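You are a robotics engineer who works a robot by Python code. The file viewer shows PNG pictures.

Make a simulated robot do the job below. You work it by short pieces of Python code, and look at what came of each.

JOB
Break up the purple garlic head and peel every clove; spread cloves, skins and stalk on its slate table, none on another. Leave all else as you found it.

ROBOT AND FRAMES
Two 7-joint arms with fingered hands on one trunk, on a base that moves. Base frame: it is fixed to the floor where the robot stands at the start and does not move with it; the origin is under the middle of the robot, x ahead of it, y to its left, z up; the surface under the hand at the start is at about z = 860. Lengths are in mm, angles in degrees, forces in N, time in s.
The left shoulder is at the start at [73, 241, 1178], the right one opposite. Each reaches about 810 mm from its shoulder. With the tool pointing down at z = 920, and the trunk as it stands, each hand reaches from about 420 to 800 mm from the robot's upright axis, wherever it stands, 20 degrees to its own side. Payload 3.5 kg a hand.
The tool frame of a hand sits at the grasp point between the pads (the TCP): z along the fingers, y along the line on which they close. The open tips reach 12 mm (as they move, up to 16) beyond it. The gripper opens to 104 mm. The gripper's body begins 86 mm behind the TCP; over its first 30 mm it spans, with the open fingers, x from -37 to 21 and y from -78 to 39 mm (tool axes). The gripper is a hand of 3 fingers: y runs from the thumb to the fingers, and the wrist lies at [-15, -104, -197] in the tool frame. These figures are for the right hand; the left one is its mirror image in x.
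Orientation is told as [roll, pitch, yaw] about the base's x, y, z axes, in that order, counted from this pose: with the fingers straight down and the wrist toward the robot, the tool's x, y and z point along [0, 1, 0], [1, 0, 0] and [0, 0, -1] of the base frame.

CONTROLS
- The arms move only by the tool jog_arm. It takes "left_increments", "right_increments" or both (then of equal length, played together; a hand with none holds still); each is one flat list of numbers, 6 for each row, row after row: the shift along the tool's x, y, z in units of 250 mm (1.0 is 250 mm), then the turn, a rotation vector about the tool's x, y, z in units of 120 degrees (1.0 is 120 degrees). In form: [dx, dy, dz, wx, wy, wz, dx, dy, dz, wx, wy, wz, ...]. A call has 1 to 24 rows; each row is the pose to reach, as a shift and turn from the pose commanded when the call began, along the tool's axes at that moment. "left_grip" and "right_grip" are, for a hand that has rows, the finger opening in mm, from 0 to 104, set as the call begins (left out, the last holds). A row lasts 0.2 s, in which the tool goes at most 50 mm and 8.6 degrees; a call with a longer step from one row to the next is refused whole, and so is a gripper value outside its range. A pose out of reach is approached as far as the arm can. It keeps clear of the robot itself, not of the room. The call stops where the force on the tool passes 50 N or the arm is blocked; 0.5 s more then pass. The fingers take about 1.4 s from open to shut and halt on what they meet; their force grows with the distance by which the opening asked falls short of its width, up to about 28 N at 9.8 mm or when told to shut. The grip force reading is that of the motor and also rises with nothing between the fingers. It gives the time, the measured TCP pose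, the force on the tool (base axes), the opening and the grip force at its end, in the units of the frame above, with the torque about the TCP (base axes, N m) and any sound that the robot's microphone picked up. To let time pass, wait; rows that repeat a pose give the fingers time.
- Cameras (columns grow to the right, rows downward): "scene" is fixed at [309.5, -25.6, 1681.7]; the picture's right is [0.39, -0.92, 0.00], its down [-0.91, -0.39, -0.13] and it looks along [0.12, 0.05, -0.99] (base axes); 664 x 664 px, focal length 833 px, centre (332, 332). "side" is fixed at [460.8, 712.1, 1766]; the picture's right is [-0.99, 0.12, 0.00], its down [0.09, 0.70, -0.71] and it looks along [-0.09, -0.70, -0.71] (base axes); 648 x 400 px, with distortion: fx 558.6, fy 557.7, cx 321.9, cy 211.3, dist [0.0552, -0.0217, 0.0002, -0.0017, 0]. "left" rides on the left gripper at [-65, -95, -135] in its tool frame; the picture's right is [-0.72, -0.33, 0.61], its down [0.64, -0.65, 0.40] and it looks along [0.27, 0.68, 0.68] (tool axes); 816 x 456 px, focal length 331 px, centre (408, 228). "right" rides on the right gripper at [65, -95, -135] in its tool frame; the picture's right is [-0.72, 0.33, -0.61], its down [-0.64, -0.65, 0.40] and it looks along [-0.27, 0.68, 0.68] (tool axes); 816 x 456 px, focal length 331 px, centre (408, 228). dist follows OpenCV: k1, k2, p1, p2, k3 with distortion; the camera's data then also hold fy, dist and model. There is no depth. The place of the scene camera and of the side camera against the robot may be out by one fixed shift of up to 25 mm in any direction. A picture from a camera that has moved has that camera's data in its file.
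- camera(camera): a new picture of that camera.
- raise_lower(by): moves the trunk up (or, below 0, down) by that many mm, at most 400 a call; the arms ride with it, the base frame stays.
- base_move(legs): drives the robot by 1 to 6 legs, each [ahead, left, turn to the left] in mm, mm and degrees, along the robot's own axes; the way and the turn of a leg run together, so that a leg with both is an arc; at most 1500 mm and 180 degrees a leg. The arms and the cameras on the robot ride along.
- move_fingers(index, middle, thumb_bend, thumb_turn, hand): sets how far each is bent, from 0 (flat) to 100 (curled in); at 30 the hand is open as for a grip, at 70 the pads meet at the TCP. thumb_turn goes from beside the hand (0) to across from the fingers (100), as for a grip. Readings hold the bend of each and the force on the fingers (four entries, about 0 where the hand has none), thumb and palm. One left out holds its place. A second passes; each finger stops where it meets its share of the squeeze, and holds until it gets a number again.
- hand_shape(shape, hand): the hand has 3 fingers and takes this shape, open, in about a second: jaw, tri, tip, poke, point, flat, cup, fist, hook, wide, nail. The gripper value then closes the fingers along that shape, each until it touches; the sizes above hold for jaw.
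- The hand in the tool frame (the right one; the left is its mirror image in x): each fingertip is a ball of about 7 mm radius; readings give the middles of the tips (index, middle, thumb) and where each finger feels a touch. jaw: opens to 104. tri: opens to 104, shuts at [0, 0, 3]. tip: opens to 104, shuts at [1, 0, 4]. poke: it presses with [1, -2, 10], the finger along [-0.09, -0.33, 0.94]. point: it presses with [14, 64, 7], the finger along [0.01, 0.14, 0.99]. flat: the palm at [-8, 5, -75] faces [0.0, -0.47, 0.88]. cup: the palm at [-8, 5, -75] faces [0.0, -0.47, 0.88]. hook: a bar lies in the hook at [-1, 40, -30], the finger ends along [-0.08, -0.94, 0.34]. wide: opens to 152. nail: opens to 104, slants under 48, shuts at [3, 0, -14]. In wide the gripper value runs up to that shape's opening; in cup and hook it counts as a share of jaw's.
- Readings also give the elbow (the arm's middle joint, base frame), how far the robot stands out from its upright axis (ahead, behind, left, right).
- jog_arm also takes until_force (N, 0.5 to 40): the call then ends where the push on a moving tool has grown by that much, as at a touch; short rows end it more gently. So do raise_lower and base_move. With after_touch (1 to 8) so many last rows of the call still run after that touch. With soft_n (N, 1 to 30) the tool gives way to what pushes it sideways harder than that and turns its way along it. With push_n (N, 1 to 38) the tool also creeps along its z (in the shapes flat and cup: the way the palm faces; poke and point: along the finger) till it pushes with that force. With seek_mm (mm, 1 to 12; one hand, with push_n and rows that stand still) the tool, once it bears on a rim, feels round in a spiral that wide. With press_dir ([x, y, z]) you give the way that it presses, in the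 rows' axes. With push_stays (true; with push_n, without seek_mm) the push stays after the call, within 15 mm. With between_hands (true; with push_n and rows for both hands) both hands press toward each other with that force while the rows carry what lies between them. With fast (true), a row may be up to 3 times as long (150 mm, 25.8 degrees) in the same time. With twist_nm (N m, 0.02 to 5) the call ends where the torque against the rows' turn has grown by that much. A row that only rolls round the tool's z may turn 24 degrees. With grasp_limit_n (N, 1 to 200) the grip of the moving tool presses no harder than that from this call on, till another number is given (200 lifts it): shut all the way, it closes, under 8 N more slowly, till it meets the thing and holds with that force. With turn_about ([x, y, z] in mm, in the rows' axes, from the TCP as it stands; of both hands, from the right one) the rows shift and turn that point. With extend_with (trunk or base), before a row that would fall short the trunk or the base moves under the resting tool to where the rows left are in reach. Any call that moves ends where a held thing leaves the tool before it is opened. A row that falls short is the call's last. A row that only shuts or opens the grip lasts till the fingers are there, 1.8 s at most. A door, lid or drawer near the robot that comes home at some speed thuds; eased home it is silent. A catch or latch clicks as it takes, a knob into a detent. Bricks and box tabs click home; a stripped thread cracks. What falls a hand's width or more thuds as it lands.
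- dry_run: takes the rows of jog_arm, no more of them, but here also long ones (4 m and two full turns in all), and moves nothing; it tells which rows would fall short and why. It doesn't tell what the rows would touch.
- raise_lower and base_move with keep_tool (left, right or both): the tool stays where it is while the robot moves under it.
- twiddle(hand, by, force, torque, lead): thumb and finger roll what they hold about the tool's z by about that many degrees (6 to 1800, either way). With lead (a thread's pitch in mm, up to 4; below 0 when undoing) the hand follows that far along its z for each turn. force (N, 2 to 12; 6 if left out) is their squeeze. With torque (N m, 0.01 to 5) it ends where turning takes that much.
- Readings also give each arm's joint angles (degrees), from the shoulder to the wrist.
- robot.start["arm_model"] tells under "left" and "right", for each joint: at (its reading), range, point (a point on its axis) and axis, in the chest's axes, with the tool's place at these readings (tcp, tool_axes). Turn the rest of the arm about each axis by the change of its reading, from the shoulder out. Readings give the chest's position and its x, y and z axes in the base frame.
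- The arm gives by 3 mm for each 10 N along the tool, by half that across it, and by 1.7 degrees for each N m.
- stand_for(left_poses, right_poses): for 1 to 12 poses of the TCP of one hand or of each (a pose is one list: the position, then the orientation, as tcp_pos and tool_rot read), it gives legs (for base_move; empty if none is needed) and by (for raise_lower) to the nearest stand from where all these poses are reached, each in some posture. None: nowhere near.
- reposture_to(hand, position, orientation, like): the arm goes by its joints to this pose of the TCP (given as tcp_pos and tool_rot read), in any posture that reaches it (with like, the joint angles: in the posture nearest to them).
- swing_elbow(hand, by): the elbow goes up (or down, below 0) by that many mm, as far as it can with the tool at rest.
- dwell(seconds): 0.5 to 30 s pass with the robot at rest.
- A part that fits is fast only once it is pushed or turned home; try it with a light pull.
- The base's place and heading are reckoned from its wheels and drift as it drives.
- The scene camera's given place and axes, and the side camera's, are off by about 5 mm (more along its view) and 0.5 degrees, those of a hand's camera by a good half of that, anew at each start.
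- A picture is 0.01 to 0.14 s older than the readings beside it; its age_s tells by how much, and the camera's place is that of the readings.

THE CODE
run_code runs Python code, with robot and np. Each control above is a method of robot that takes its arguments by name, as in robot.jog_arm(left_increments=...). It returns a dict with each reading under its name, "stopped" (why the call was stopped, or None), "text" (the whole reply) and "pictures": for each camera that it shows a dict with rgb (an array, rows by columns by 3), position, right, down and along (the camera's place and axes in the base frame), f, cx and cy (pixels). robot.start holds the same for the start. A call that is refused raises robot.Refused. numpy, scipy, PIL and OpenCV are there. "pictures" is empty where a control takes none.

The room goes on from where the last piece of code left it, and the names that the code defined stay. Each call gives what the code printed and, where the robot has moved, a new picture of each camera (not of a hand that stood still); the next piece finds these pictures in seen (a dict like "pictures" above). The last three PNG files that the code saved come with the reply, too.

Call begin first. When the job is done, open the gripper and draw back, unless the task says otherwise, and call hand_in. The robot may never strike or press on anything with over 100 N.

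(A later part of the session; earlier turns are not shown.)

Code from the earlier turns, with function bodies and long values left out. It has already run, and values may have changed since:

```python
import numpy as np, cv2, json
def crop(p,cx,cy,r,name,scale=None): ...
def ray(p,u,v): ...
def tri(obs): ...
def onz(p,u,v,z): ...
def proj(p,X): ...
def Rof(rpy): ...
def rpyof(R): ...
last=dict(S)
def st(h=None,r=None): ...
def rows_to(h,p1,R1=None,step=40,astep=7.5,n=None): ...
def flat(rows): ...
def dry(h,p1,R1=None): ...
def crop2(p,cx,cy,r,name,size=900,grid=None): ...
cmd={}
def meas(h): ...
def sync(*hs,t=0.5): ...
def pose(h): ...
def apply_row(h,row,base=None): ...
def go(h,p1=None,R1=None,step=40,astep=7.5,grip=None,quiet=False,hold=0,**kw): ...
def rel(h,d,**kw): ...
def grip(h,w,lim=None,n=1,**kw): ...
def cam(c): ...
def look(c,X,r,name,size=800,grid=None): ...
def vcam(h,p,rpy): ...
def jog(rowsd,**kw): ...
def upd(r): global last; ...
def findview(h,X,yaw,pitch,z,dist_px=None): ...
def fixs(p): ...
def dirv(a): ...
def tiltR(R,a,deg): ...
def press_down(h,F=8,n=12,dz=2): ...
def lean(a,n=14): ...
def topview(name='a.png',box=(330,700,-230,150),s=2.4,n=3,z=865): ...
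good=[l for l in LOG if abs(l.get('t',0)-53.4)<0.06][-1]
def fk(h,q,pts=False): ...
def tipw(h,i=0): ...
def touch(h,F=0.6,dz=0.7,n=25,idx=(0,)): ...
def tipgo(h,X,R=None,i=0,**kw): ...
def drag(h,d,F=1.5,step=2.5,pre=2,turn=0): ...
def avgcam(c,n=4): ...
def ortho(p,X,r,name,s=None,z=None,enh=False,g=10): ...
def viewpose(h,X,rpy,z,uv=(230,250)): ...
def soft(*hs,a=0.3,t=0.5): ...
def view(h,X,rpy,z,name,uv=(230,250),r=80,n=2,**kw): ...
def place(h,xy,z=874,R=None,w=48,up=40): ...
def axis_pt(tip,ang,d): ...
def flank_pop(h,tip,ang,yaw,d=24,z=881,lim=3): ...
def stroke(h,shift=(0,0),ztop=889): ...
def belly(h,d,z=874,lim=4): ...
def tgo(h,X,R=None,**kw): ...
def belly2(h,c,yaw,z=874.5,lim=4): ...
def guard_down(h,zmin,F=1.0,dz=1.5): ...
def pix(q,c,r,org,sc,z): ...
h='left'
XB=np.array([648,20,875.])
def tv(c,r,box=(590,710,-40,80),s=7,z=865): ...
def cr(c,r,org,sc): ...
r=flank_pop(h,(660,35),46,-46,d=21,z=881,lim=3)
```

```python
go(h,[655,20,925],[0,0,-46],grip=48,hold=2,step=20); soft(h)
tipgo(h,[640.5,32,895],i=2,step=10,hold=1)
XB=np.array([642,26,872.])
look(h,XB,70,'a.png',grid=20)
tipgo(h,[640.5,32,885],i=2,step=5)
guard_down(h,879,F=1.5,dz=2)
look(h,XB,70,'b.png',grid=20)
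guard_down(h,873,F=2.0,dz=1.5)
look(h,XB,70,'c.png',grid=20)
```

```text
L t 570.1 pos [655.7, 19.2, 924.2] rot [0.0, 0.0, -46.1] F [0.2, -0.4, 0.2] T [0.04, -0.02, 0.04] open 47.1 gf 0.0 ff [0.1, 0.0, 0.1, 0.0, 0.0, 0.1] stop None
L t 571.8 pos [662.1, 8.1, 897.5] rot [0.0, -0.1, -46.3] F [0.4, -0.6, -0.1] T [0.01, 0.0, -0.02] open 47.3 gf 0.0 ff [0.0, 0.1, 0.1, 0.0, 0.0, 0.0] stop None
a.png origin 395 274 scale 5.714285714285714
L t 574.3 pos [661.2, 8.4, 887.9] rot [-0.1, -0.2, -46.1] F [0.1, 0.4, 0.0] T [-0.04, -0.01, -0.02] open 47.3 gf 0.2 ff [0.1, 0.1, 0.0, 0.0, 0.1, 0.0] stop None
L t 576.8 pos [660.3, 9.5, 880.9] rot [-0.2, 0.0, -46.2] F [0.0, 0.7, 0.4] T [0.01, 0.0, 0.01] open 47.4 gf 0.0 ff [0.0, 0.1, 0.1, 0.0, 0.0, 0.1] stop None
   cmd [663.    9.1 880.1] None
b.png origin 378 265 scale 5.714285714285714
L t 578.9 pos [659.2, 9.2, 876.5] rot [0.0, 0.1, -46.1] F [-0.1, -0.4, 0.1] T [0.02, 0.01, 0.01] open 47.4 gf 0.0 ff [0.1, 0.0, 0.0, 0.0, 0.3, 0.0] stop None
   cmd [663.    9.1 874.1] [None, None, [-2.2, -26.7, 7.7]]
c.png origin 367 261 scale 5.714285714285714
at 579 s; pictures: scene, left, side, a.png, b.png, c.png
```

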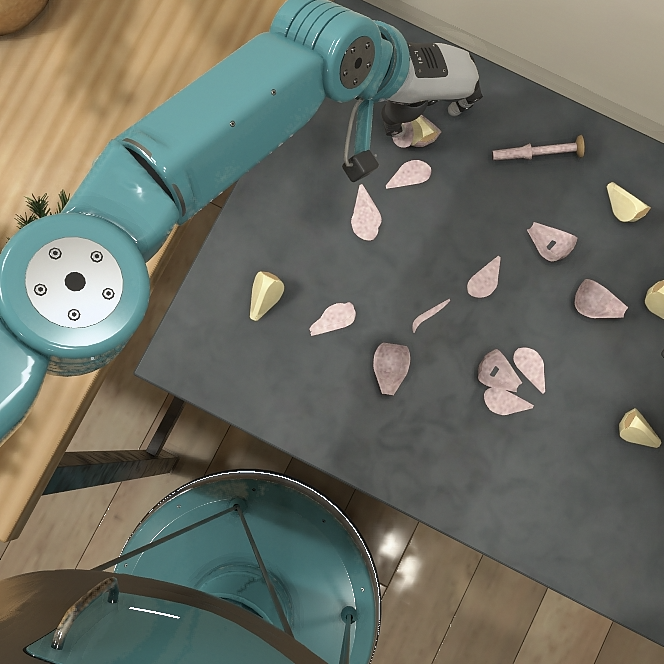

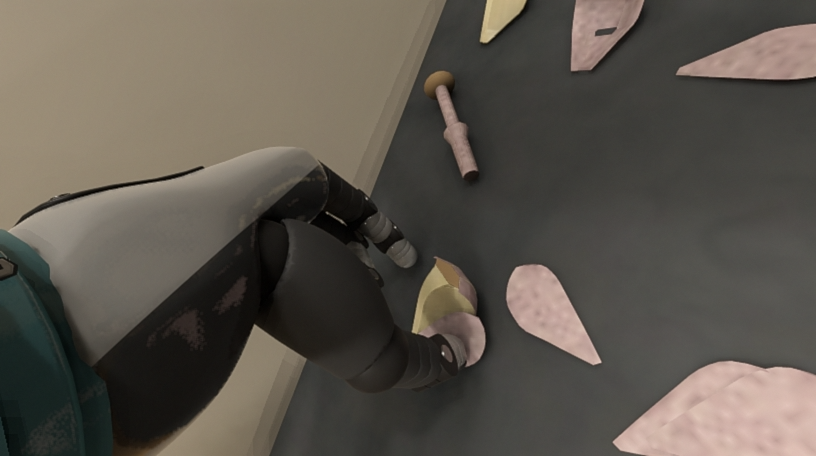

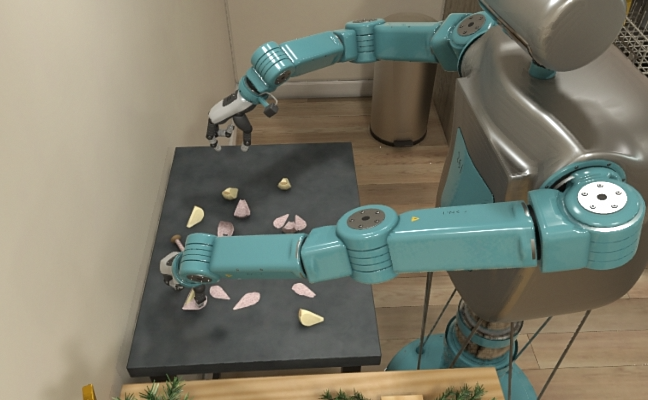

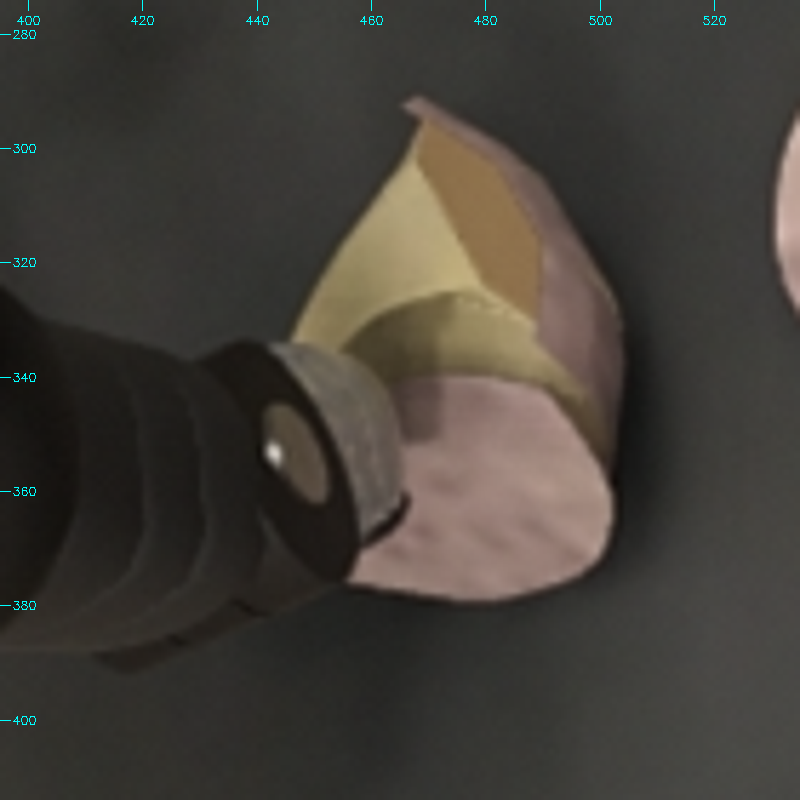

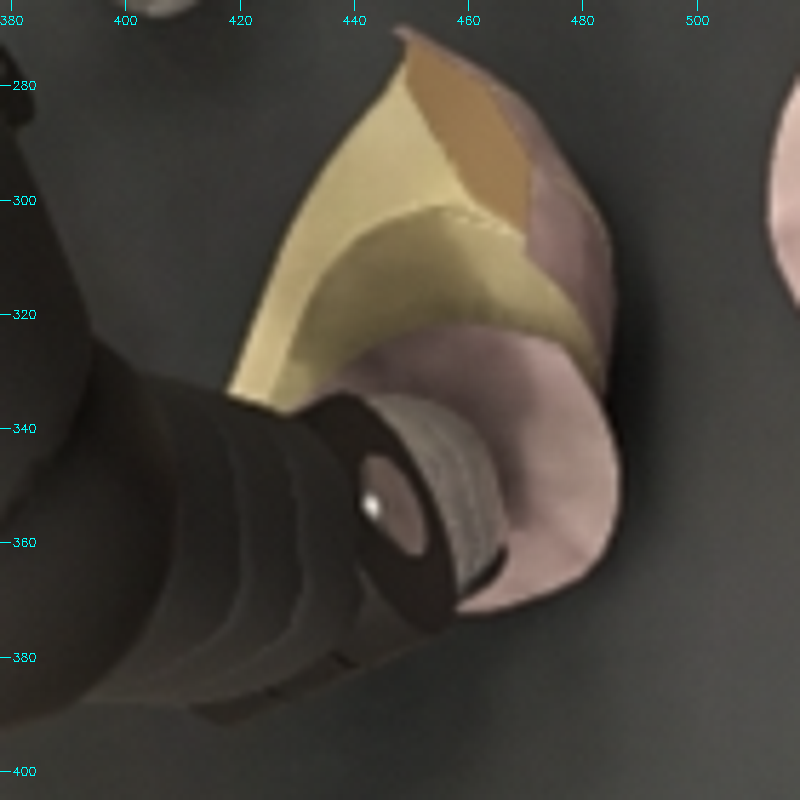

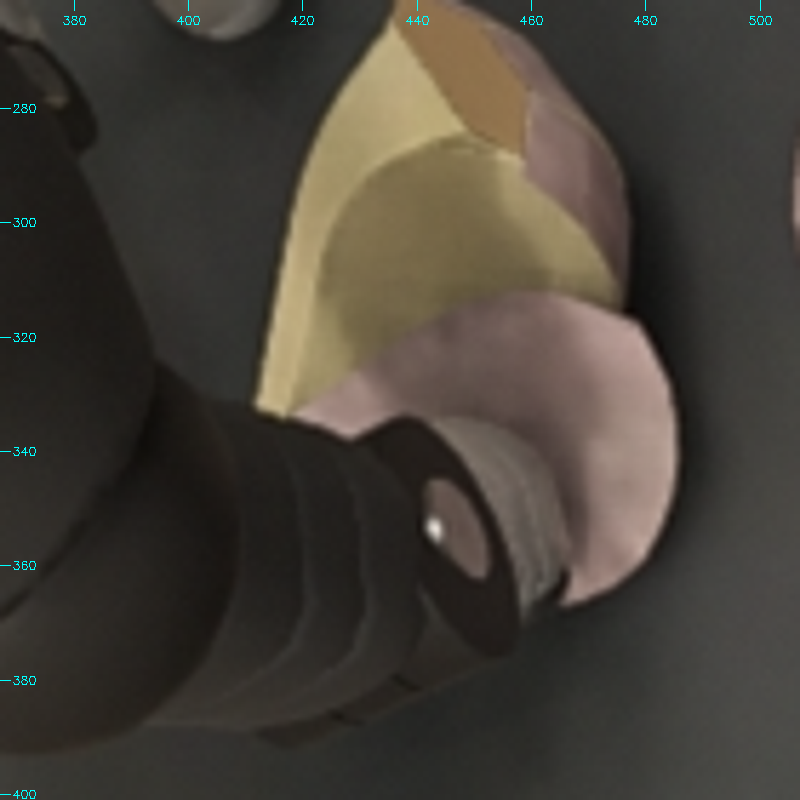

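```python
guard_down(h,870,F=1.5,dz=1.0)
print(last['left_joint angles'] if 'left_joint angles' in last else [k for k in last if 'joint' in k])
look(h,XB,70,'a.png',grid=20)
topview('b.png',box=(590,710,-40,80),s=7)
```

```text
L t 581.6 pos [656.5, 11.5, 874.8] rot [-0.4, -0.5, -45.7] F [-0.8, 0.4, -0.6] T [0.04, 0.01, -0.02] open 47.3 gf 0.1 ff [0.1, 0.1, 0.1, 0.1, 0.0, 0.1] stop None
   cmd [663.    9.1 870.1] None
[80.4, -5.0, -100.3, 19.6, 113.2, -38.6, -32.1]
a.png origin 364 257 scale 5.714285714285714
at 582 s; pictures: scene, side, a.png, b.png
```

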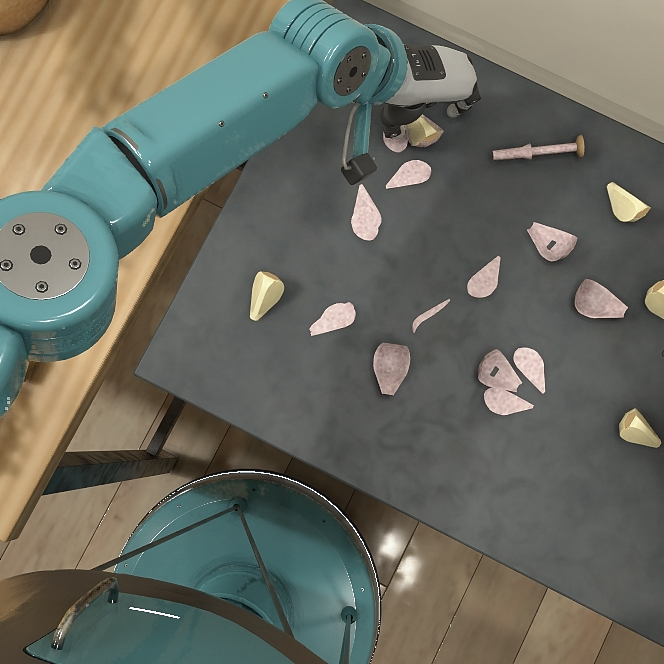

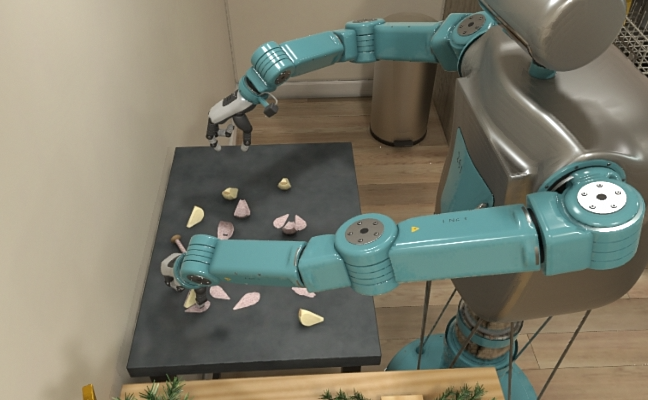

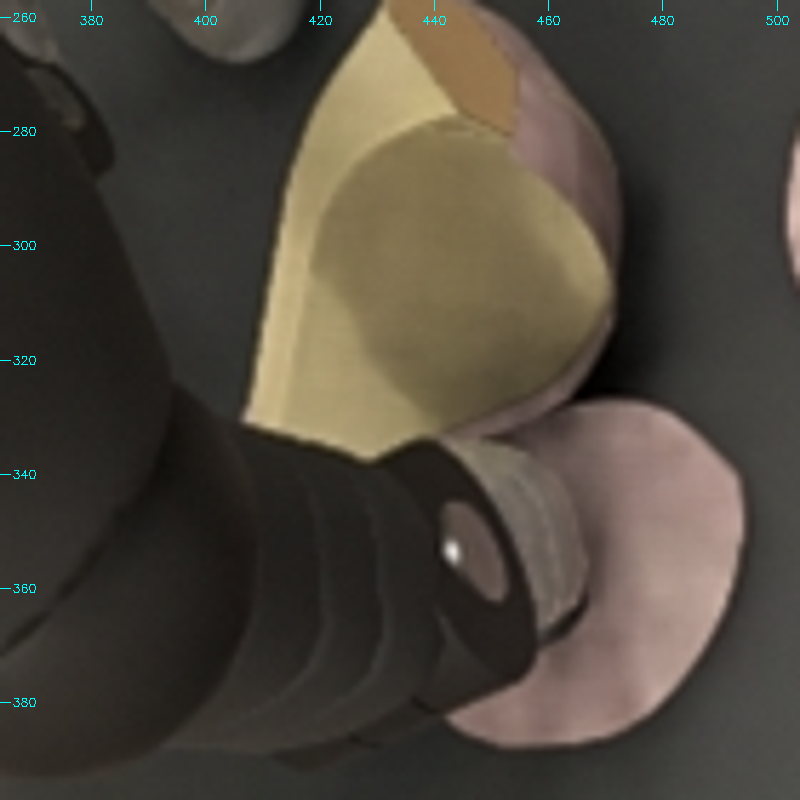

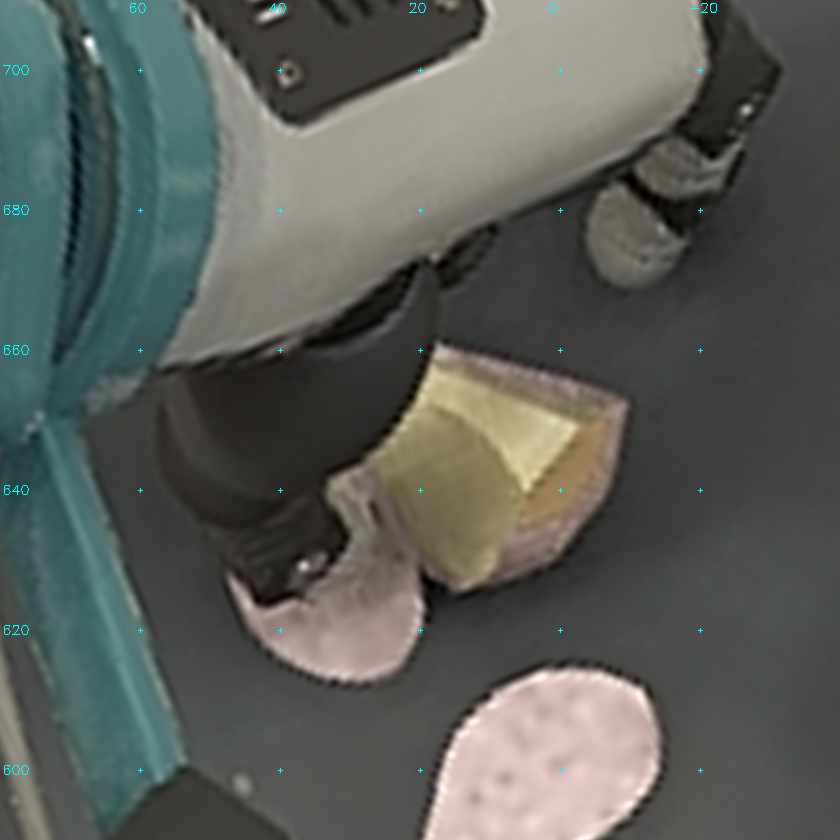

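```python
go(h,[650,15,930],None,step=8)
go(h,[560,60,1020],[0,0,-45],step=25)
print(last['left_joint angles'],last['left_elbow'])
print(good)
```

```text
L t 583.7 pos [644.8, 15.3, 934.4] rot [-0.3, -0.5, -45.7] F [0.0, 0.2, -0.1] T [-0.01, 0.02, -0.02] open 47.3 gf 0.1 ff [0.0, 0.0, 0.0, 0.0, 0.0, 0.1] stop None
L t 585.5 pos [556.3, 61.2, 1025.3] rot [-0.2, -0.4, -44.6] F [0.1, 0.2, 0.4] T [-0.02, 0.05, 0.01] open 47.3 gf 0.0 ff [0.0, 0.0, 0.0, 0.0, 0.0, 0.0] stop None
[114.3, 27.0, -119.3, 91.9, 92.6, -33.7, 22.3] [327.2, 354.0, 1311.4]
{'stopped': None, 'text': 't: 53.4\nleft_tcp_pos: [481.4, 90.9, 1100.2]\nleft_tool_rot: [0.3, -0.5, -44.8]\nleft_wrist_force: [-0.2, 0.4, 0.3]\nleft_mean force: [-0.16, -0.03, 0.32]\nleft_ft_torque: [0.05, 0.02, 0.02]\nleft_opening: 29.6\nleft_grip_force: 0.0\nleft_shape: jaw\nleft_bend: [58.0, 59.0, 59.0, 100.0]\nleft_finger forces: [0.0, 0.0, 0.0, 0.0, 0.1, 0.0]\nleft_fingertips: [[-6.0, 22.7, 3.5], [10.6, 22.0, 4.7], [0.0, -22.7, 2.8]]\nleft_joint angles: [69.3, 31.0, -44.9, 112.6, 63.5, -90.8, 19.0]\nleft_elbow: [304.2, 379.2, 1137.7]\nright_tcp_pos: [497.9, -171.3, 1058.2]\nright_tool_rot: [-0.1, -9.8, 45.2]\nright_wrist_force: [1.1, -0.1, -0.1]\nright_mean force: [-0.3, -0.04, 0.26]\nright_ft_torque: [-0.02, 0.0, -0.03]\nright_opening: 28.1\nright_grip_force: 0.0\nright_shape: jaw\nright_bend: [59.0, 58.0, 59.0, 100.0]\nright_finger forces: [0.0, 0.1, 0.0, 0.0, 0.0, 0.1]\nright_fingertips: [[5.8, 21.3, 3.5], [-11.5, 22.0, 4.4], [0.4, -23.2, 2.6]]\nright_joint angles: [72.7, 58.1, -62.7, 115.6, 74.6, -55.5, 10.3]\nright_elbow: [229.1, -485.2, 1181.2]\ntrunk travel left (down, up): [-335.0, 419.0]\nrobot x, y, heading: [1.0, 0.6, 0.2]\nstands out: [550.0, 240.0, 452.0, 556.0]\nchest position: [35.8, -0.2, 1241.7]\nchest axes: [[0.995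, 0.0, -0.1], [0.0, 1.0, 0.0], [0.1, 0.0, 0.995]]', 't': 53.4, 'left_tcp_pos': [481.4, 90.9, 1100.2], 'left_tool_rot': [0.3, -0.5, -44.8], 'left_wrist_force': [-0.2, 0.4, 0.3], 'left_mean force': [-0.16, -0.03, 0.32], 'left_ft_torque': [0.05, 0.02, 0.02], 'left_opening': 29.6, 'left_grip_force': 0.0, 'left_shape': 'jaw', 'left_bend': [58.0, 59.0, 59.0, 100.0], 'left_finger forces': [0.0, 0.0, 0.0, 0.0, 0.1, 0.0], 'left_fingertips': [[-6.0, 22.7, 3.5], [10.6, 22.0, 4.7], [0.0, -22.7, 2.8]], 'left_joint angles': [69.3, 31.0, -44.9, 112.6, 63.5, -90.8, 19.0], 'left_elbow': [304.2, 379.2, 1137.7], 'right_tcp_pos': [497.9, -171.3, 1058.2], 'right_tool_rot': [-0.1, -9.8, 45.2], 'right_wrist_force': [1.1, -0.1, -0.1], 'right_mean force': [-0.3, -0.04, 0.26], 'right_ft_torque': [-0.02, 0.0, -0.03], 'right_opening': 28.1, 'right_grip_force': 0.0, 'right_shape': 'jaw', 'right_bend': [59.0, 58.0, 59.0, 100.0], 'right_finger forces': [0.0, 0.1, 0.0, 0.0, 0.0, 0.1], 'right_fingertips': [[5.8, 21.3, 3.5], [-11.5, 22.0, 4.4], [0.4, -23.2, 2.6]], 'right_joint angles': [72.7, 58.1, -62.7, 115.6, 74.6, -55.5, 10.3], 'right_elbow': [229.1, -485.2, 1181.2], 'trunk travel left (down, up)': [-335.0, 419.0], 'robot x, y, heading': [1.0, 0.6, 0.2], 'stands out': [550.0, 240.0, 452.0, 556.0], 'chest position': [35.8, -0.2, 1241.7], 'chest axes': [[0.995, 0.0, -0.1], [0.0, 1.0, 0.0], [0.1, 0.0, 0.995]]}
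at 585 s; pictures: scene, left, side
```

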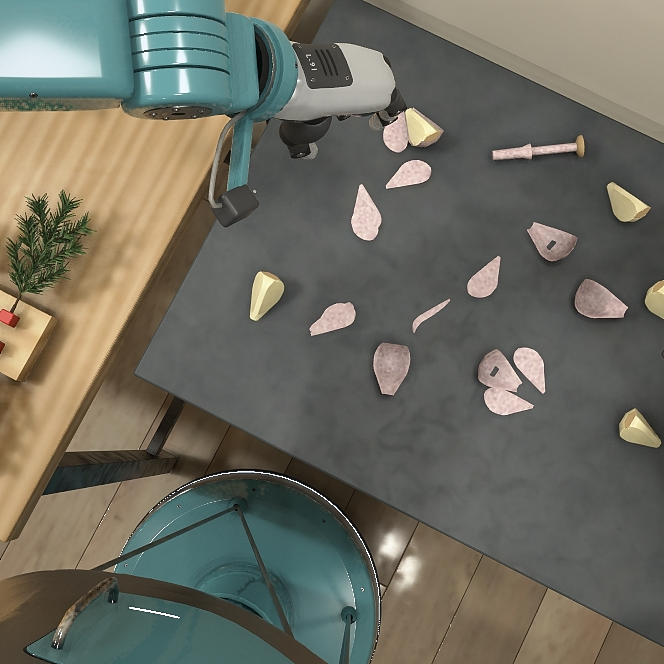

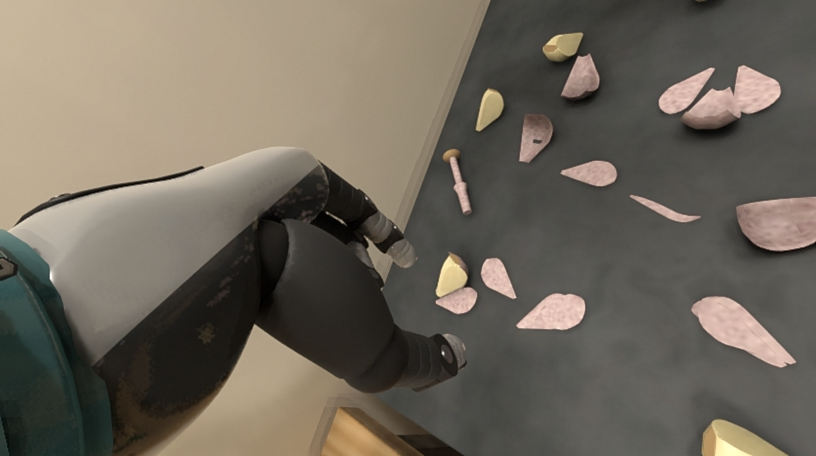

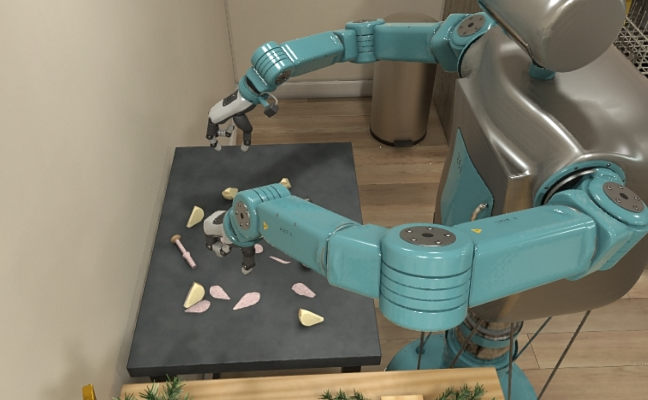

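```python
upd(robot.reposture_to(hand='left',position=[500,80,1080],orientation=[0,0,-45],like=[69.3,31,-44.9,112.6,63.5,-90.8,19]))
sync('left'); st('left'); print(last['left_joint angles'],last['left_elbow'])
go(h,[600,40,990],[0,0,-40],step=25)
XB=np.array([645,12,875.])
go(h,[645,35,935],[0,0,-40],step=20); soft(h)
print(last['left_joint angles'],last['left_elbow'])
q1=avgcam(h,2); q1['rgb']=q1['rgb'].astype(np.uint8); u,v=proj(q1,XB); crop2(q1,u,v,60,'a.png',grid=20)
topview('b.png',box=(590,710,-40,80),s=7)
```

```text
L t 588.6 pos [500.2, 80.8, 1079.6] rot [-0.1, -0.1, -44.9] F [0.0, -0.3, -0.4] T [0.0, 0.0, 0.01] open 47.3 gf 0.0 ff [0.1, 0.0, 0.1, 0.1, 0.0, 0.1] stop None
[69.4, 29.1, -47.2, 107.6, 62.0, -87.7, 16.6] [313.2, 370.2, 1131.0]
L t 590.2 pos [601.4, 38.2, 988.7] rot [0.4, 0.2, -40.1] F [-0.1, -0.6, 0.8] T [-0.01, 0.04, -0.02] open 47.3 gf 0.0 ff [0.1, 0.0, 0.0, 0.0, 0.0, 0.1] stop None
L t 591.5 pos [643.8, 35.1, 936.8] rot [0.4, 0.2, -40.1] F [0.0, 0.2, 1.0] T [0.02, 0.02, 0.02] open 47.3 gf 0.1 ff [0.0, 0.1, 0.0, 0.0, 0.1, 0.0] stop None
[69.3, 7.2, -53.9, 53.9, 52.6, -60.6, -5.5] [336.3, 257.7, 1119.7]
a.png origin 421 224 scale 7.5
at 592 s; pictures: scene, left, side, a.png, b.png
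```

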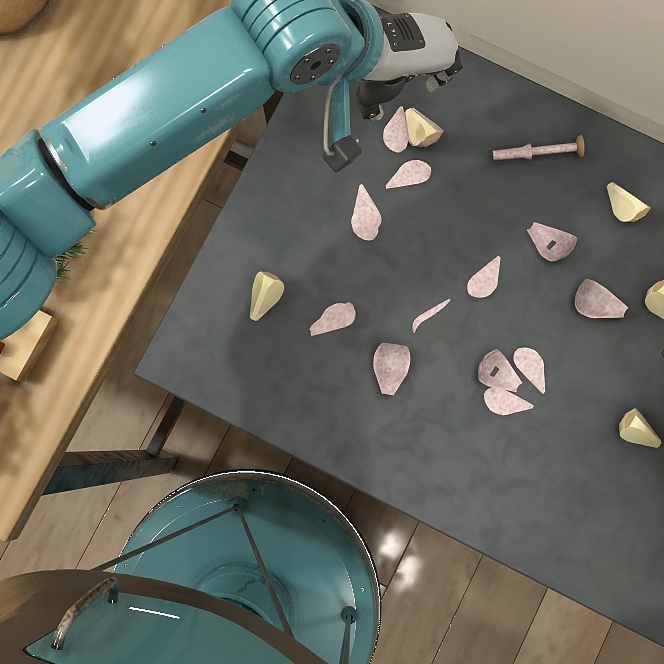

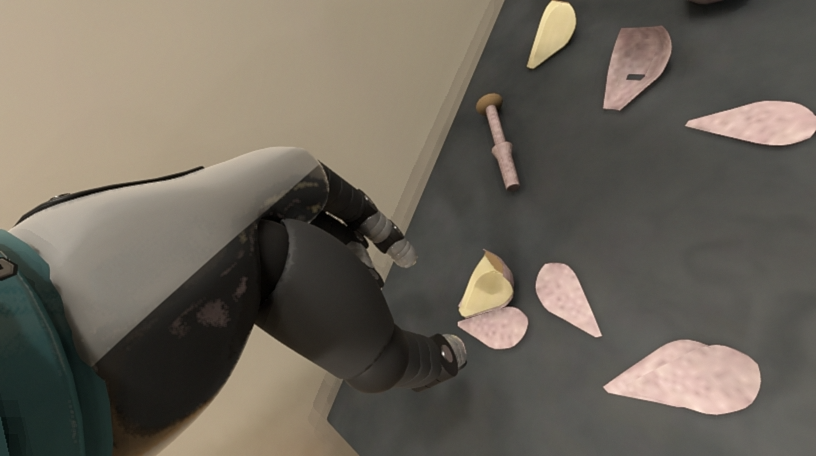

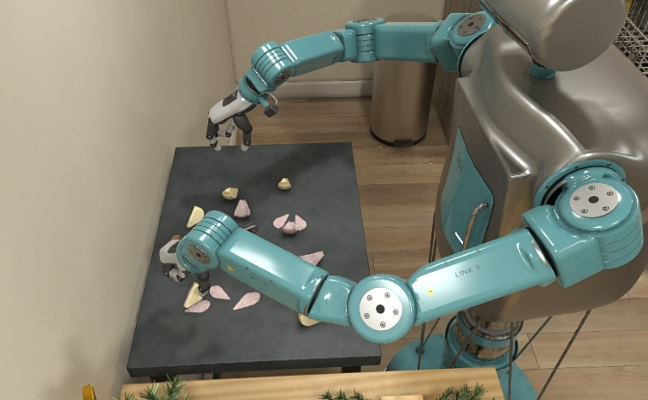

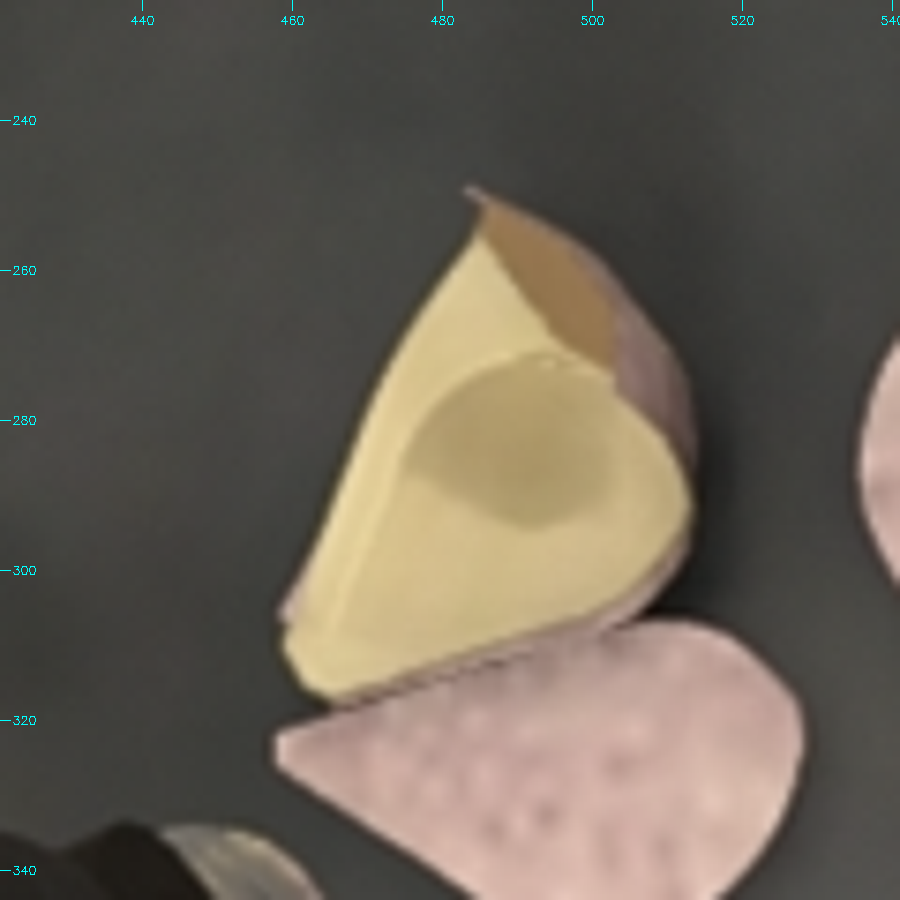

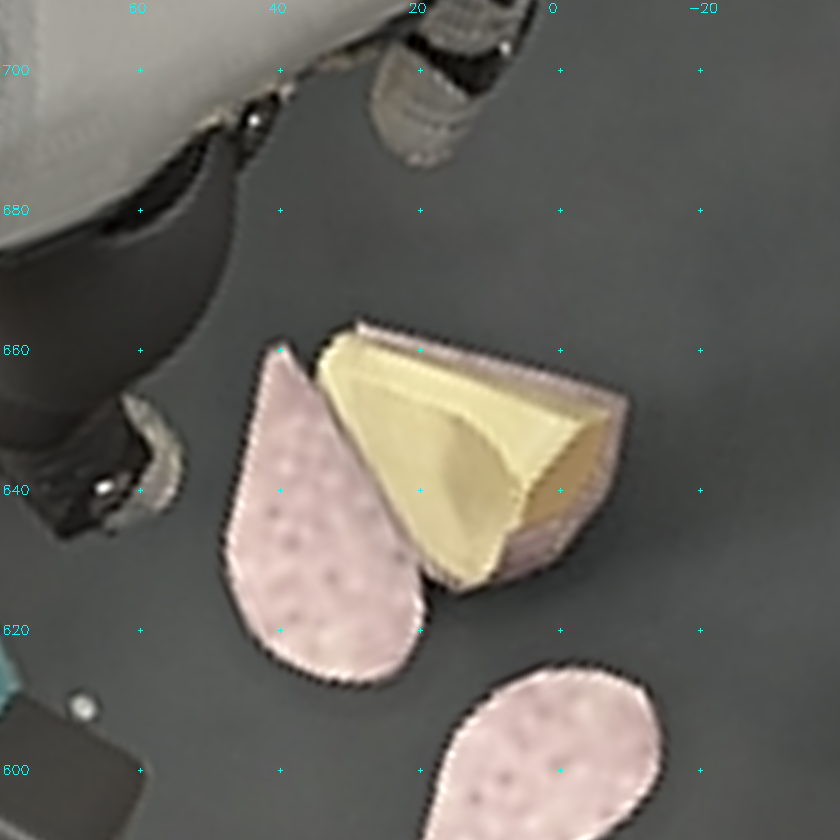

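```python
from scipy.spatial.transform import Rotation as Rot
def leanR(yaw,a):
    R=Rof([0,0,yaw]); # top of hand leans toward +x_tool for a>0
    return R@Rot.from_rotvec([0,-np.radians(a),0]).as_matrix()
R0=leanR(-34,-15); print((R0@[0,0,-1]).round(2))
dry(h,[638.5,8.5,873],R0)
dry(h,[565,-72,897],leanR(-20,45))
```

```text
[-0.14 -0.21  0.97]
left [638.5, 8.5, 873] every row is in reach
left fingertips at the last pose, as now bent (base frame): [[665.0, -9.0, 869.0], [633.0, 6.0, 921.0], [612.0, 26.0, 870.0]]
left [565, -72, 897] left hand would fall short: row 8 (row 8: the arm is stretched; short by 12.0 mm and 3.0 degrees; the last pose is in reach with the trunk moved by -100.0 mm; with extend_with the robot looks for a place from which the rows are in reach)
left fingertips at the last pose, as now bent (base frame): [[581.0, -99.0, 893.0], [588.0, -51.0, 934.0], [545.0, -48.0, 894.0]]
at 592 s; pictures: scene, side
```

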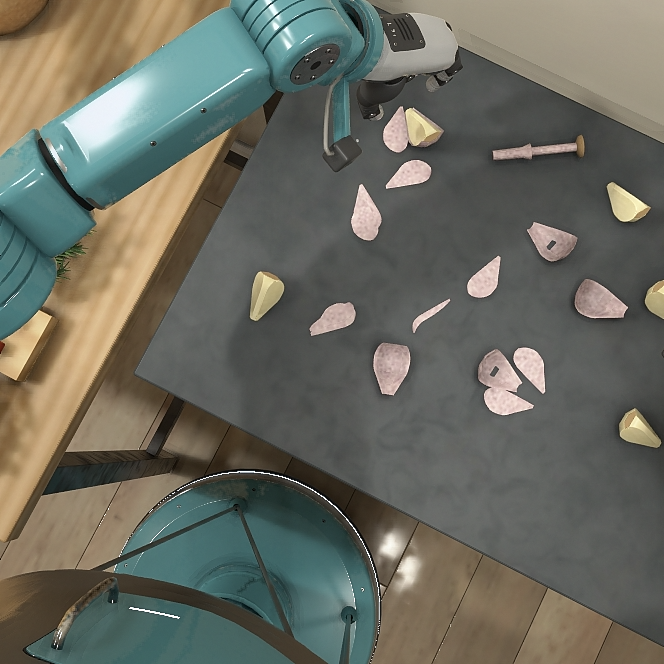

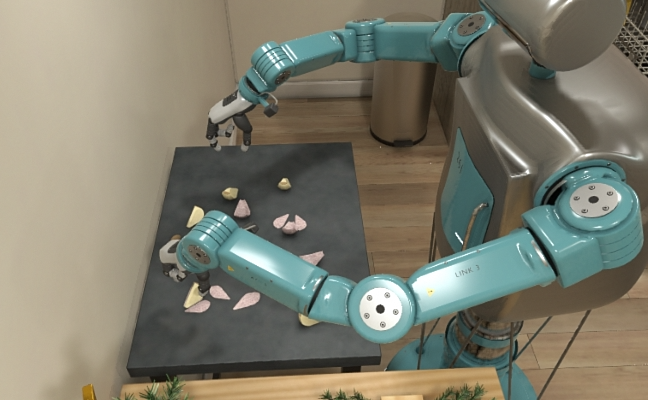

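```python
for p,yaw,a in [([560,-72,897],-5,40),([560,-72,897],-10,35),([520,-40,897],-20,40),([505,75,897],-25,40),([505,75,897],-10,40),([560,90,897],-20,40),([560,90,897],-5,40)]:
    rows=rows_to(h,p,leanR(yaw,a),n=8); r=robot.dry_run(left_increments=flat(rows)); print(p,yaw,a,r['text'].split('\n')[0][:150])
for a in (-20,-25,-30):
    rows=rows_to(h,[638.5,8.5,873],leanR(-34,a),n=8); r=robot.dry_run(left_increments=flat(rows)); print(a,r['text'].split('\n')[0][:150])
```

```text
[560, -72, 897] -5 40 every row is in reach
[560, -72, 897] -10 35 every row is in reach
[520, -40, 897] -20 40 every row is in reach
[505, 75, 897] -25 40 every row is in reach
[505, 75, 897] -10 40 every row is in reach
[560, 90, 897] -20 40 every row is in reach
[560, 90, 897] -5 40 every row is in reach
-20 every row is in reach
-25 every row is in reach
-30 every row is in reach
at 592 s; pictures: scene, side
```

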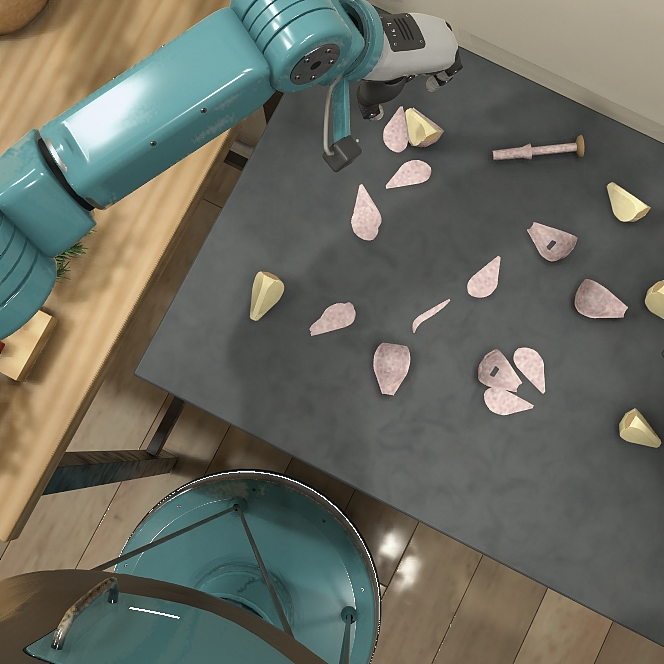

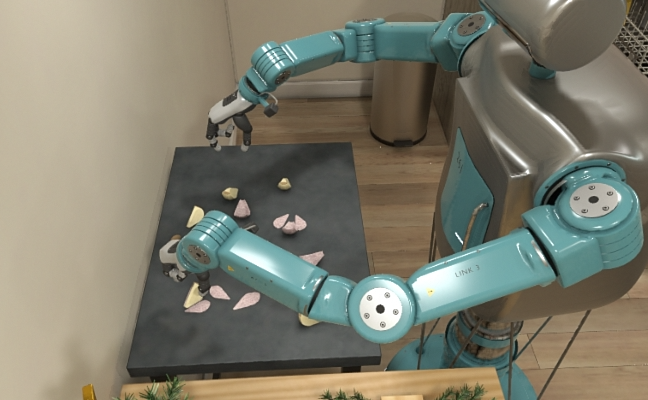

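```python
R0=leanR(-34,-20)
c=np.array([638.0,7.5])
go(h,[c[0],c[1],915],R0,grip=48,hold=2,step=20,astep=5); soft(h)
go(h,[c[0],c[1],880],None,step=6,hold=1)
guard_down(h,872.5,F=0.8,dz=1.5)
print(last['left_joint angles'],last['left_elbow'])
XB=np.array([640,12,872.])
look(h,XB,70,'a.png',grid=20)
topview('b.png',box=(590,710,-40,80),s=7)
p=cam('side'); u,v=proj(p,XB); crop2(p,u,v,40,'c.png')
```

```text
L t 594.2 pos [637.0, 5.6, 914.5] rot [34.7, -0.2, -68.0] F [0.1, -0.3, 0.3] T [-0.02, 0.04, 0.0] open 47.3 gf 0.2 ff [0.0, 0.0, 0.0, 0.0, 0.0, 0.1] stop None
L t 596.4 pos [634.2, 3.1, 880.0] rot [34.6, -0.3, -67.9] F [0.4, -0.6, -0.4] T [0.01, 0.02, 0.01] open 47.3 gf 0.1 ff [0.0, 0.0, 0.0, 0.0, 0.0, 0.0] stop None
L t 598.9 pos [633.7, 1.7, 873.5] rot [34.6, -0.3, -68.0] F [-0.5, 0.7, 1.3] T [0.02, 0.03, 0.0] open 47.3 gf 0.1 ff [0.0, 0.1, 0.0, 0.0, 0.3, 0.1] stop None
   cmd [638.    7.5 872.5] [None, None, [-3.8, -35.0, 11.7]]
[60.5, 9.1, -68.3, 66.0, 30.4, -42.8, -19.1] [309.0, 262.2, 1072.6]
a.png origin 347 245 scale 5.714285714285714
c.png origin 148 251 scale 11.25
at 599 s; pictures: scene, left, side, a.png, b.png, c.png
```

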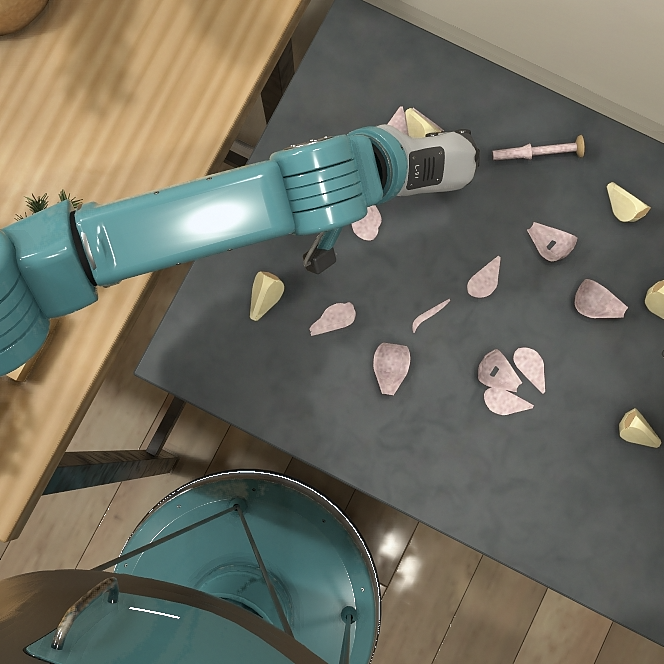

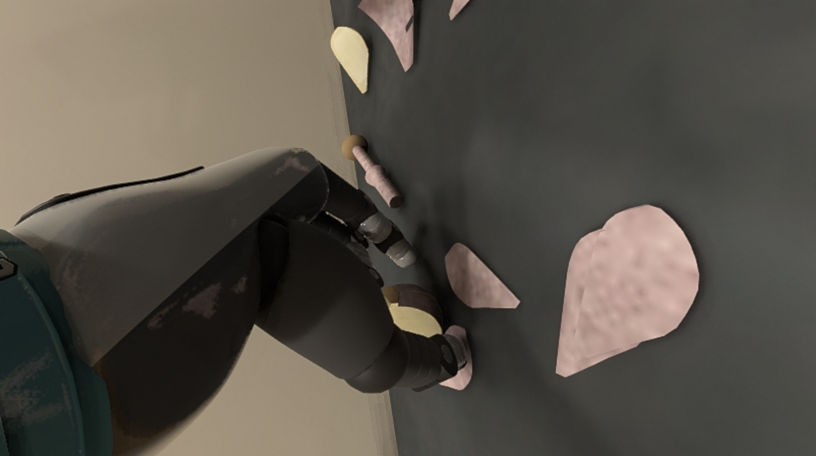

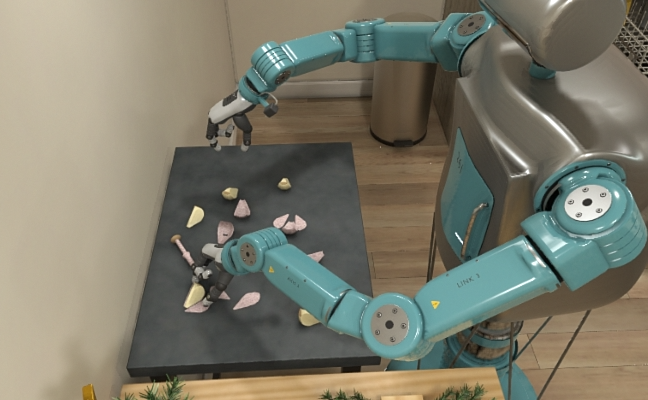

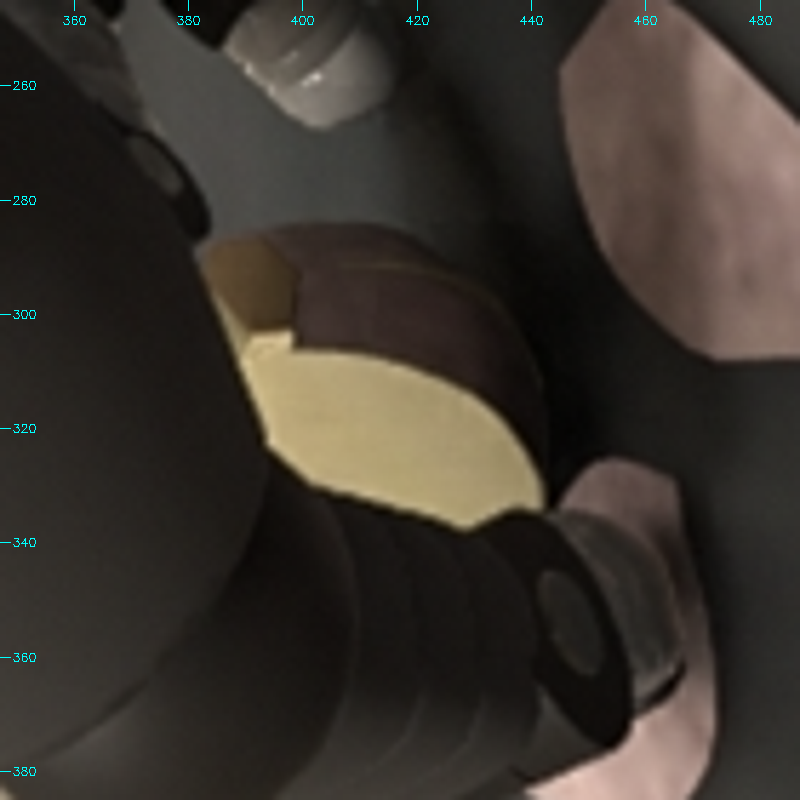

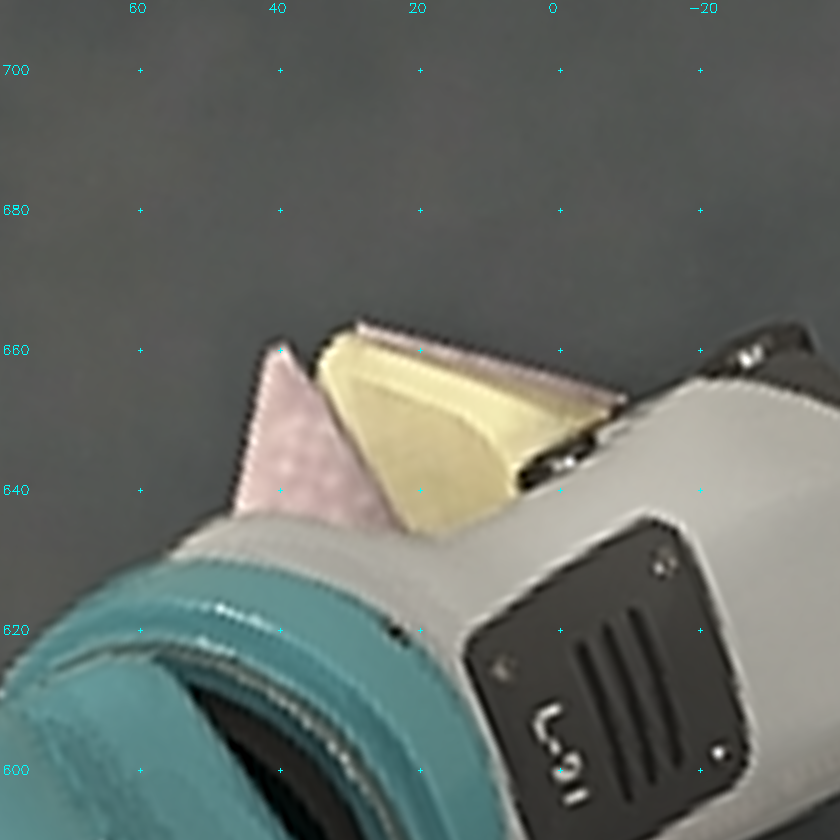

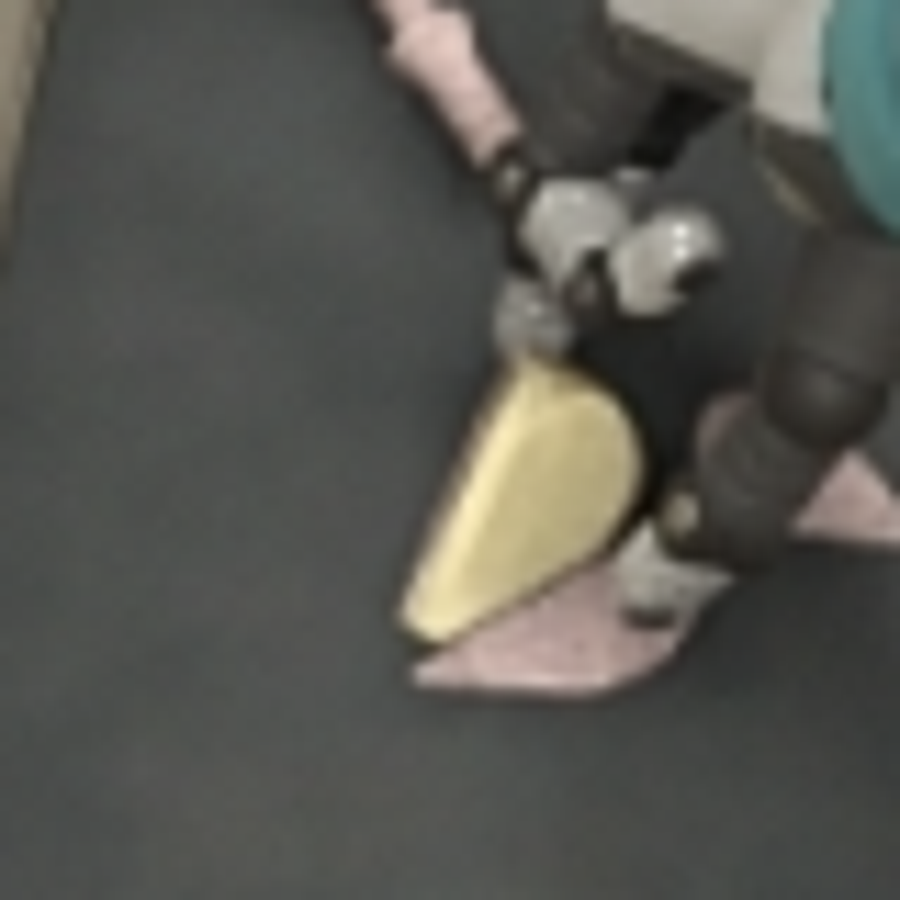

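```python
R0=np.array([[0,1,0],[1,0,0],[0,0,-1.]])
print(Rof([0,0,-30]).round(2))
sync('left'); print(cmd['left'])
```

```text
[[ 0.5   0.87  0.  ]
 [ 0.87 -0.5   0.  ]
 [ 0.    0.   -1.  ]]
(array([633.6,   1.7, 873.5]), array([[ 0.76208497,  0.37460146,  0.52811007],
       [ 0.31110902, -0.92717114,  0.20872193],
       [ 0.56783596,  0.00523596, -0.82312509]]))
at 599 s; pictures: scene, side
```

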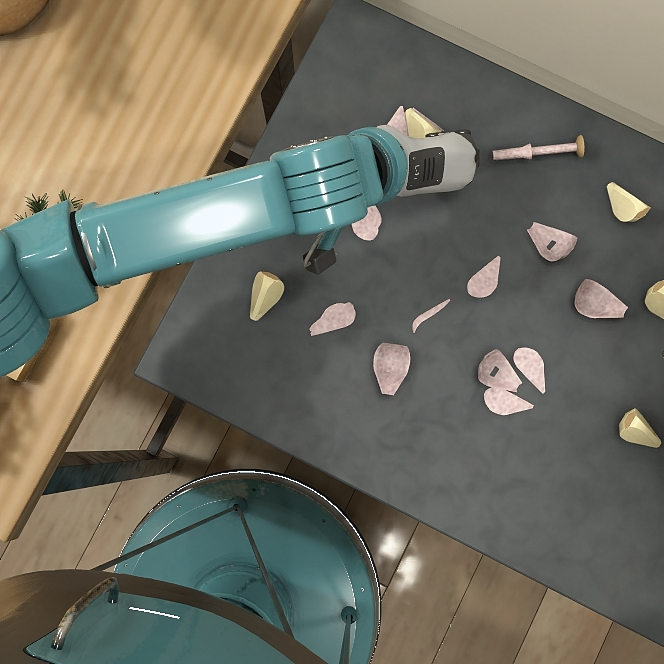

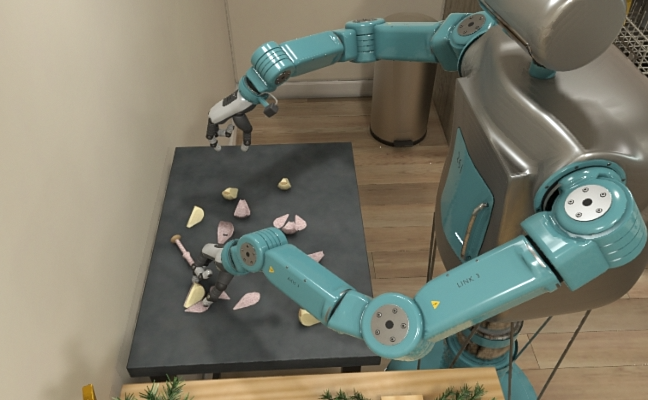

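```python
rel(h,[0,0,45],step=8)
go(h,[638,7.5,920],[20,0,-34],step=20,astep=5); soft(h); soft(h)
print(last['left_joint angles'],last['left_elbow'])
for p,yaw,a in [([560,-72,897],-5,35),([560,-72,897],-15,35),([520,-40,897],-20,35),([505,75,897],-25,35),([505,75,897],-10,35),([560,90,897],-20,35)]:
    rows=rows_to(h,p,[-a,0,yaw],n=8); r=robot.dry_run(left_increments=flat(rows)); print(p,yaw,a,r['text'].split('\n')[0][:150])
rows=rows_to(h,[638,7.5,873],None,n=4); r=robot.dry_run(left_increments=flat(rows)); print(r['text'])
```

```text
L t 601.2 pos [635.2, -0.3, 917.3] rot [34.8, -0.2, -68.0] F [0.3, 0.5, -0.8] T [0.0, 0.0, -0.01] open 47.8 gf 0.0 ff [0.0, 0.0, 0.1, 0.1, 0.0, 0.1] stop None
L t 603.1 pos [639.3, 6.1, 918.7] rot [20.2, 0.1, -34.0] F [-0.3, -0.1, 0.2] T [0.01, 0.03, -0.02] open 47.8 gf 0.1 ff [0.0, 0.0, 0.0, 0.1, 0.0, 0.0] stop None
[65.1, 0.0, -59.9, 59.9, 20.8, -65.3, 12.6] [323.4, 213.0, 1096.4]
[560, -72, 897] -5 35 every row is in reach
[560, -72, 897] -15 35 every row is in reach
[520, -40, 897] -20 35 every row is in reach
[505, 75, 897] -25 35 every row is in reach
[505, 75, 897] -10 35 every row is in reach
[560, 90, 897] -20 35 every row is in reach
every row is in reach
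left fingertips at the last pose, as now bent (base frame): [[665.0, -10.0, 869.0], [630.0, 1.0, 921.0], [612.0, 25.0, 870.0]]
at 604 s; pictures: scene, left, side
```

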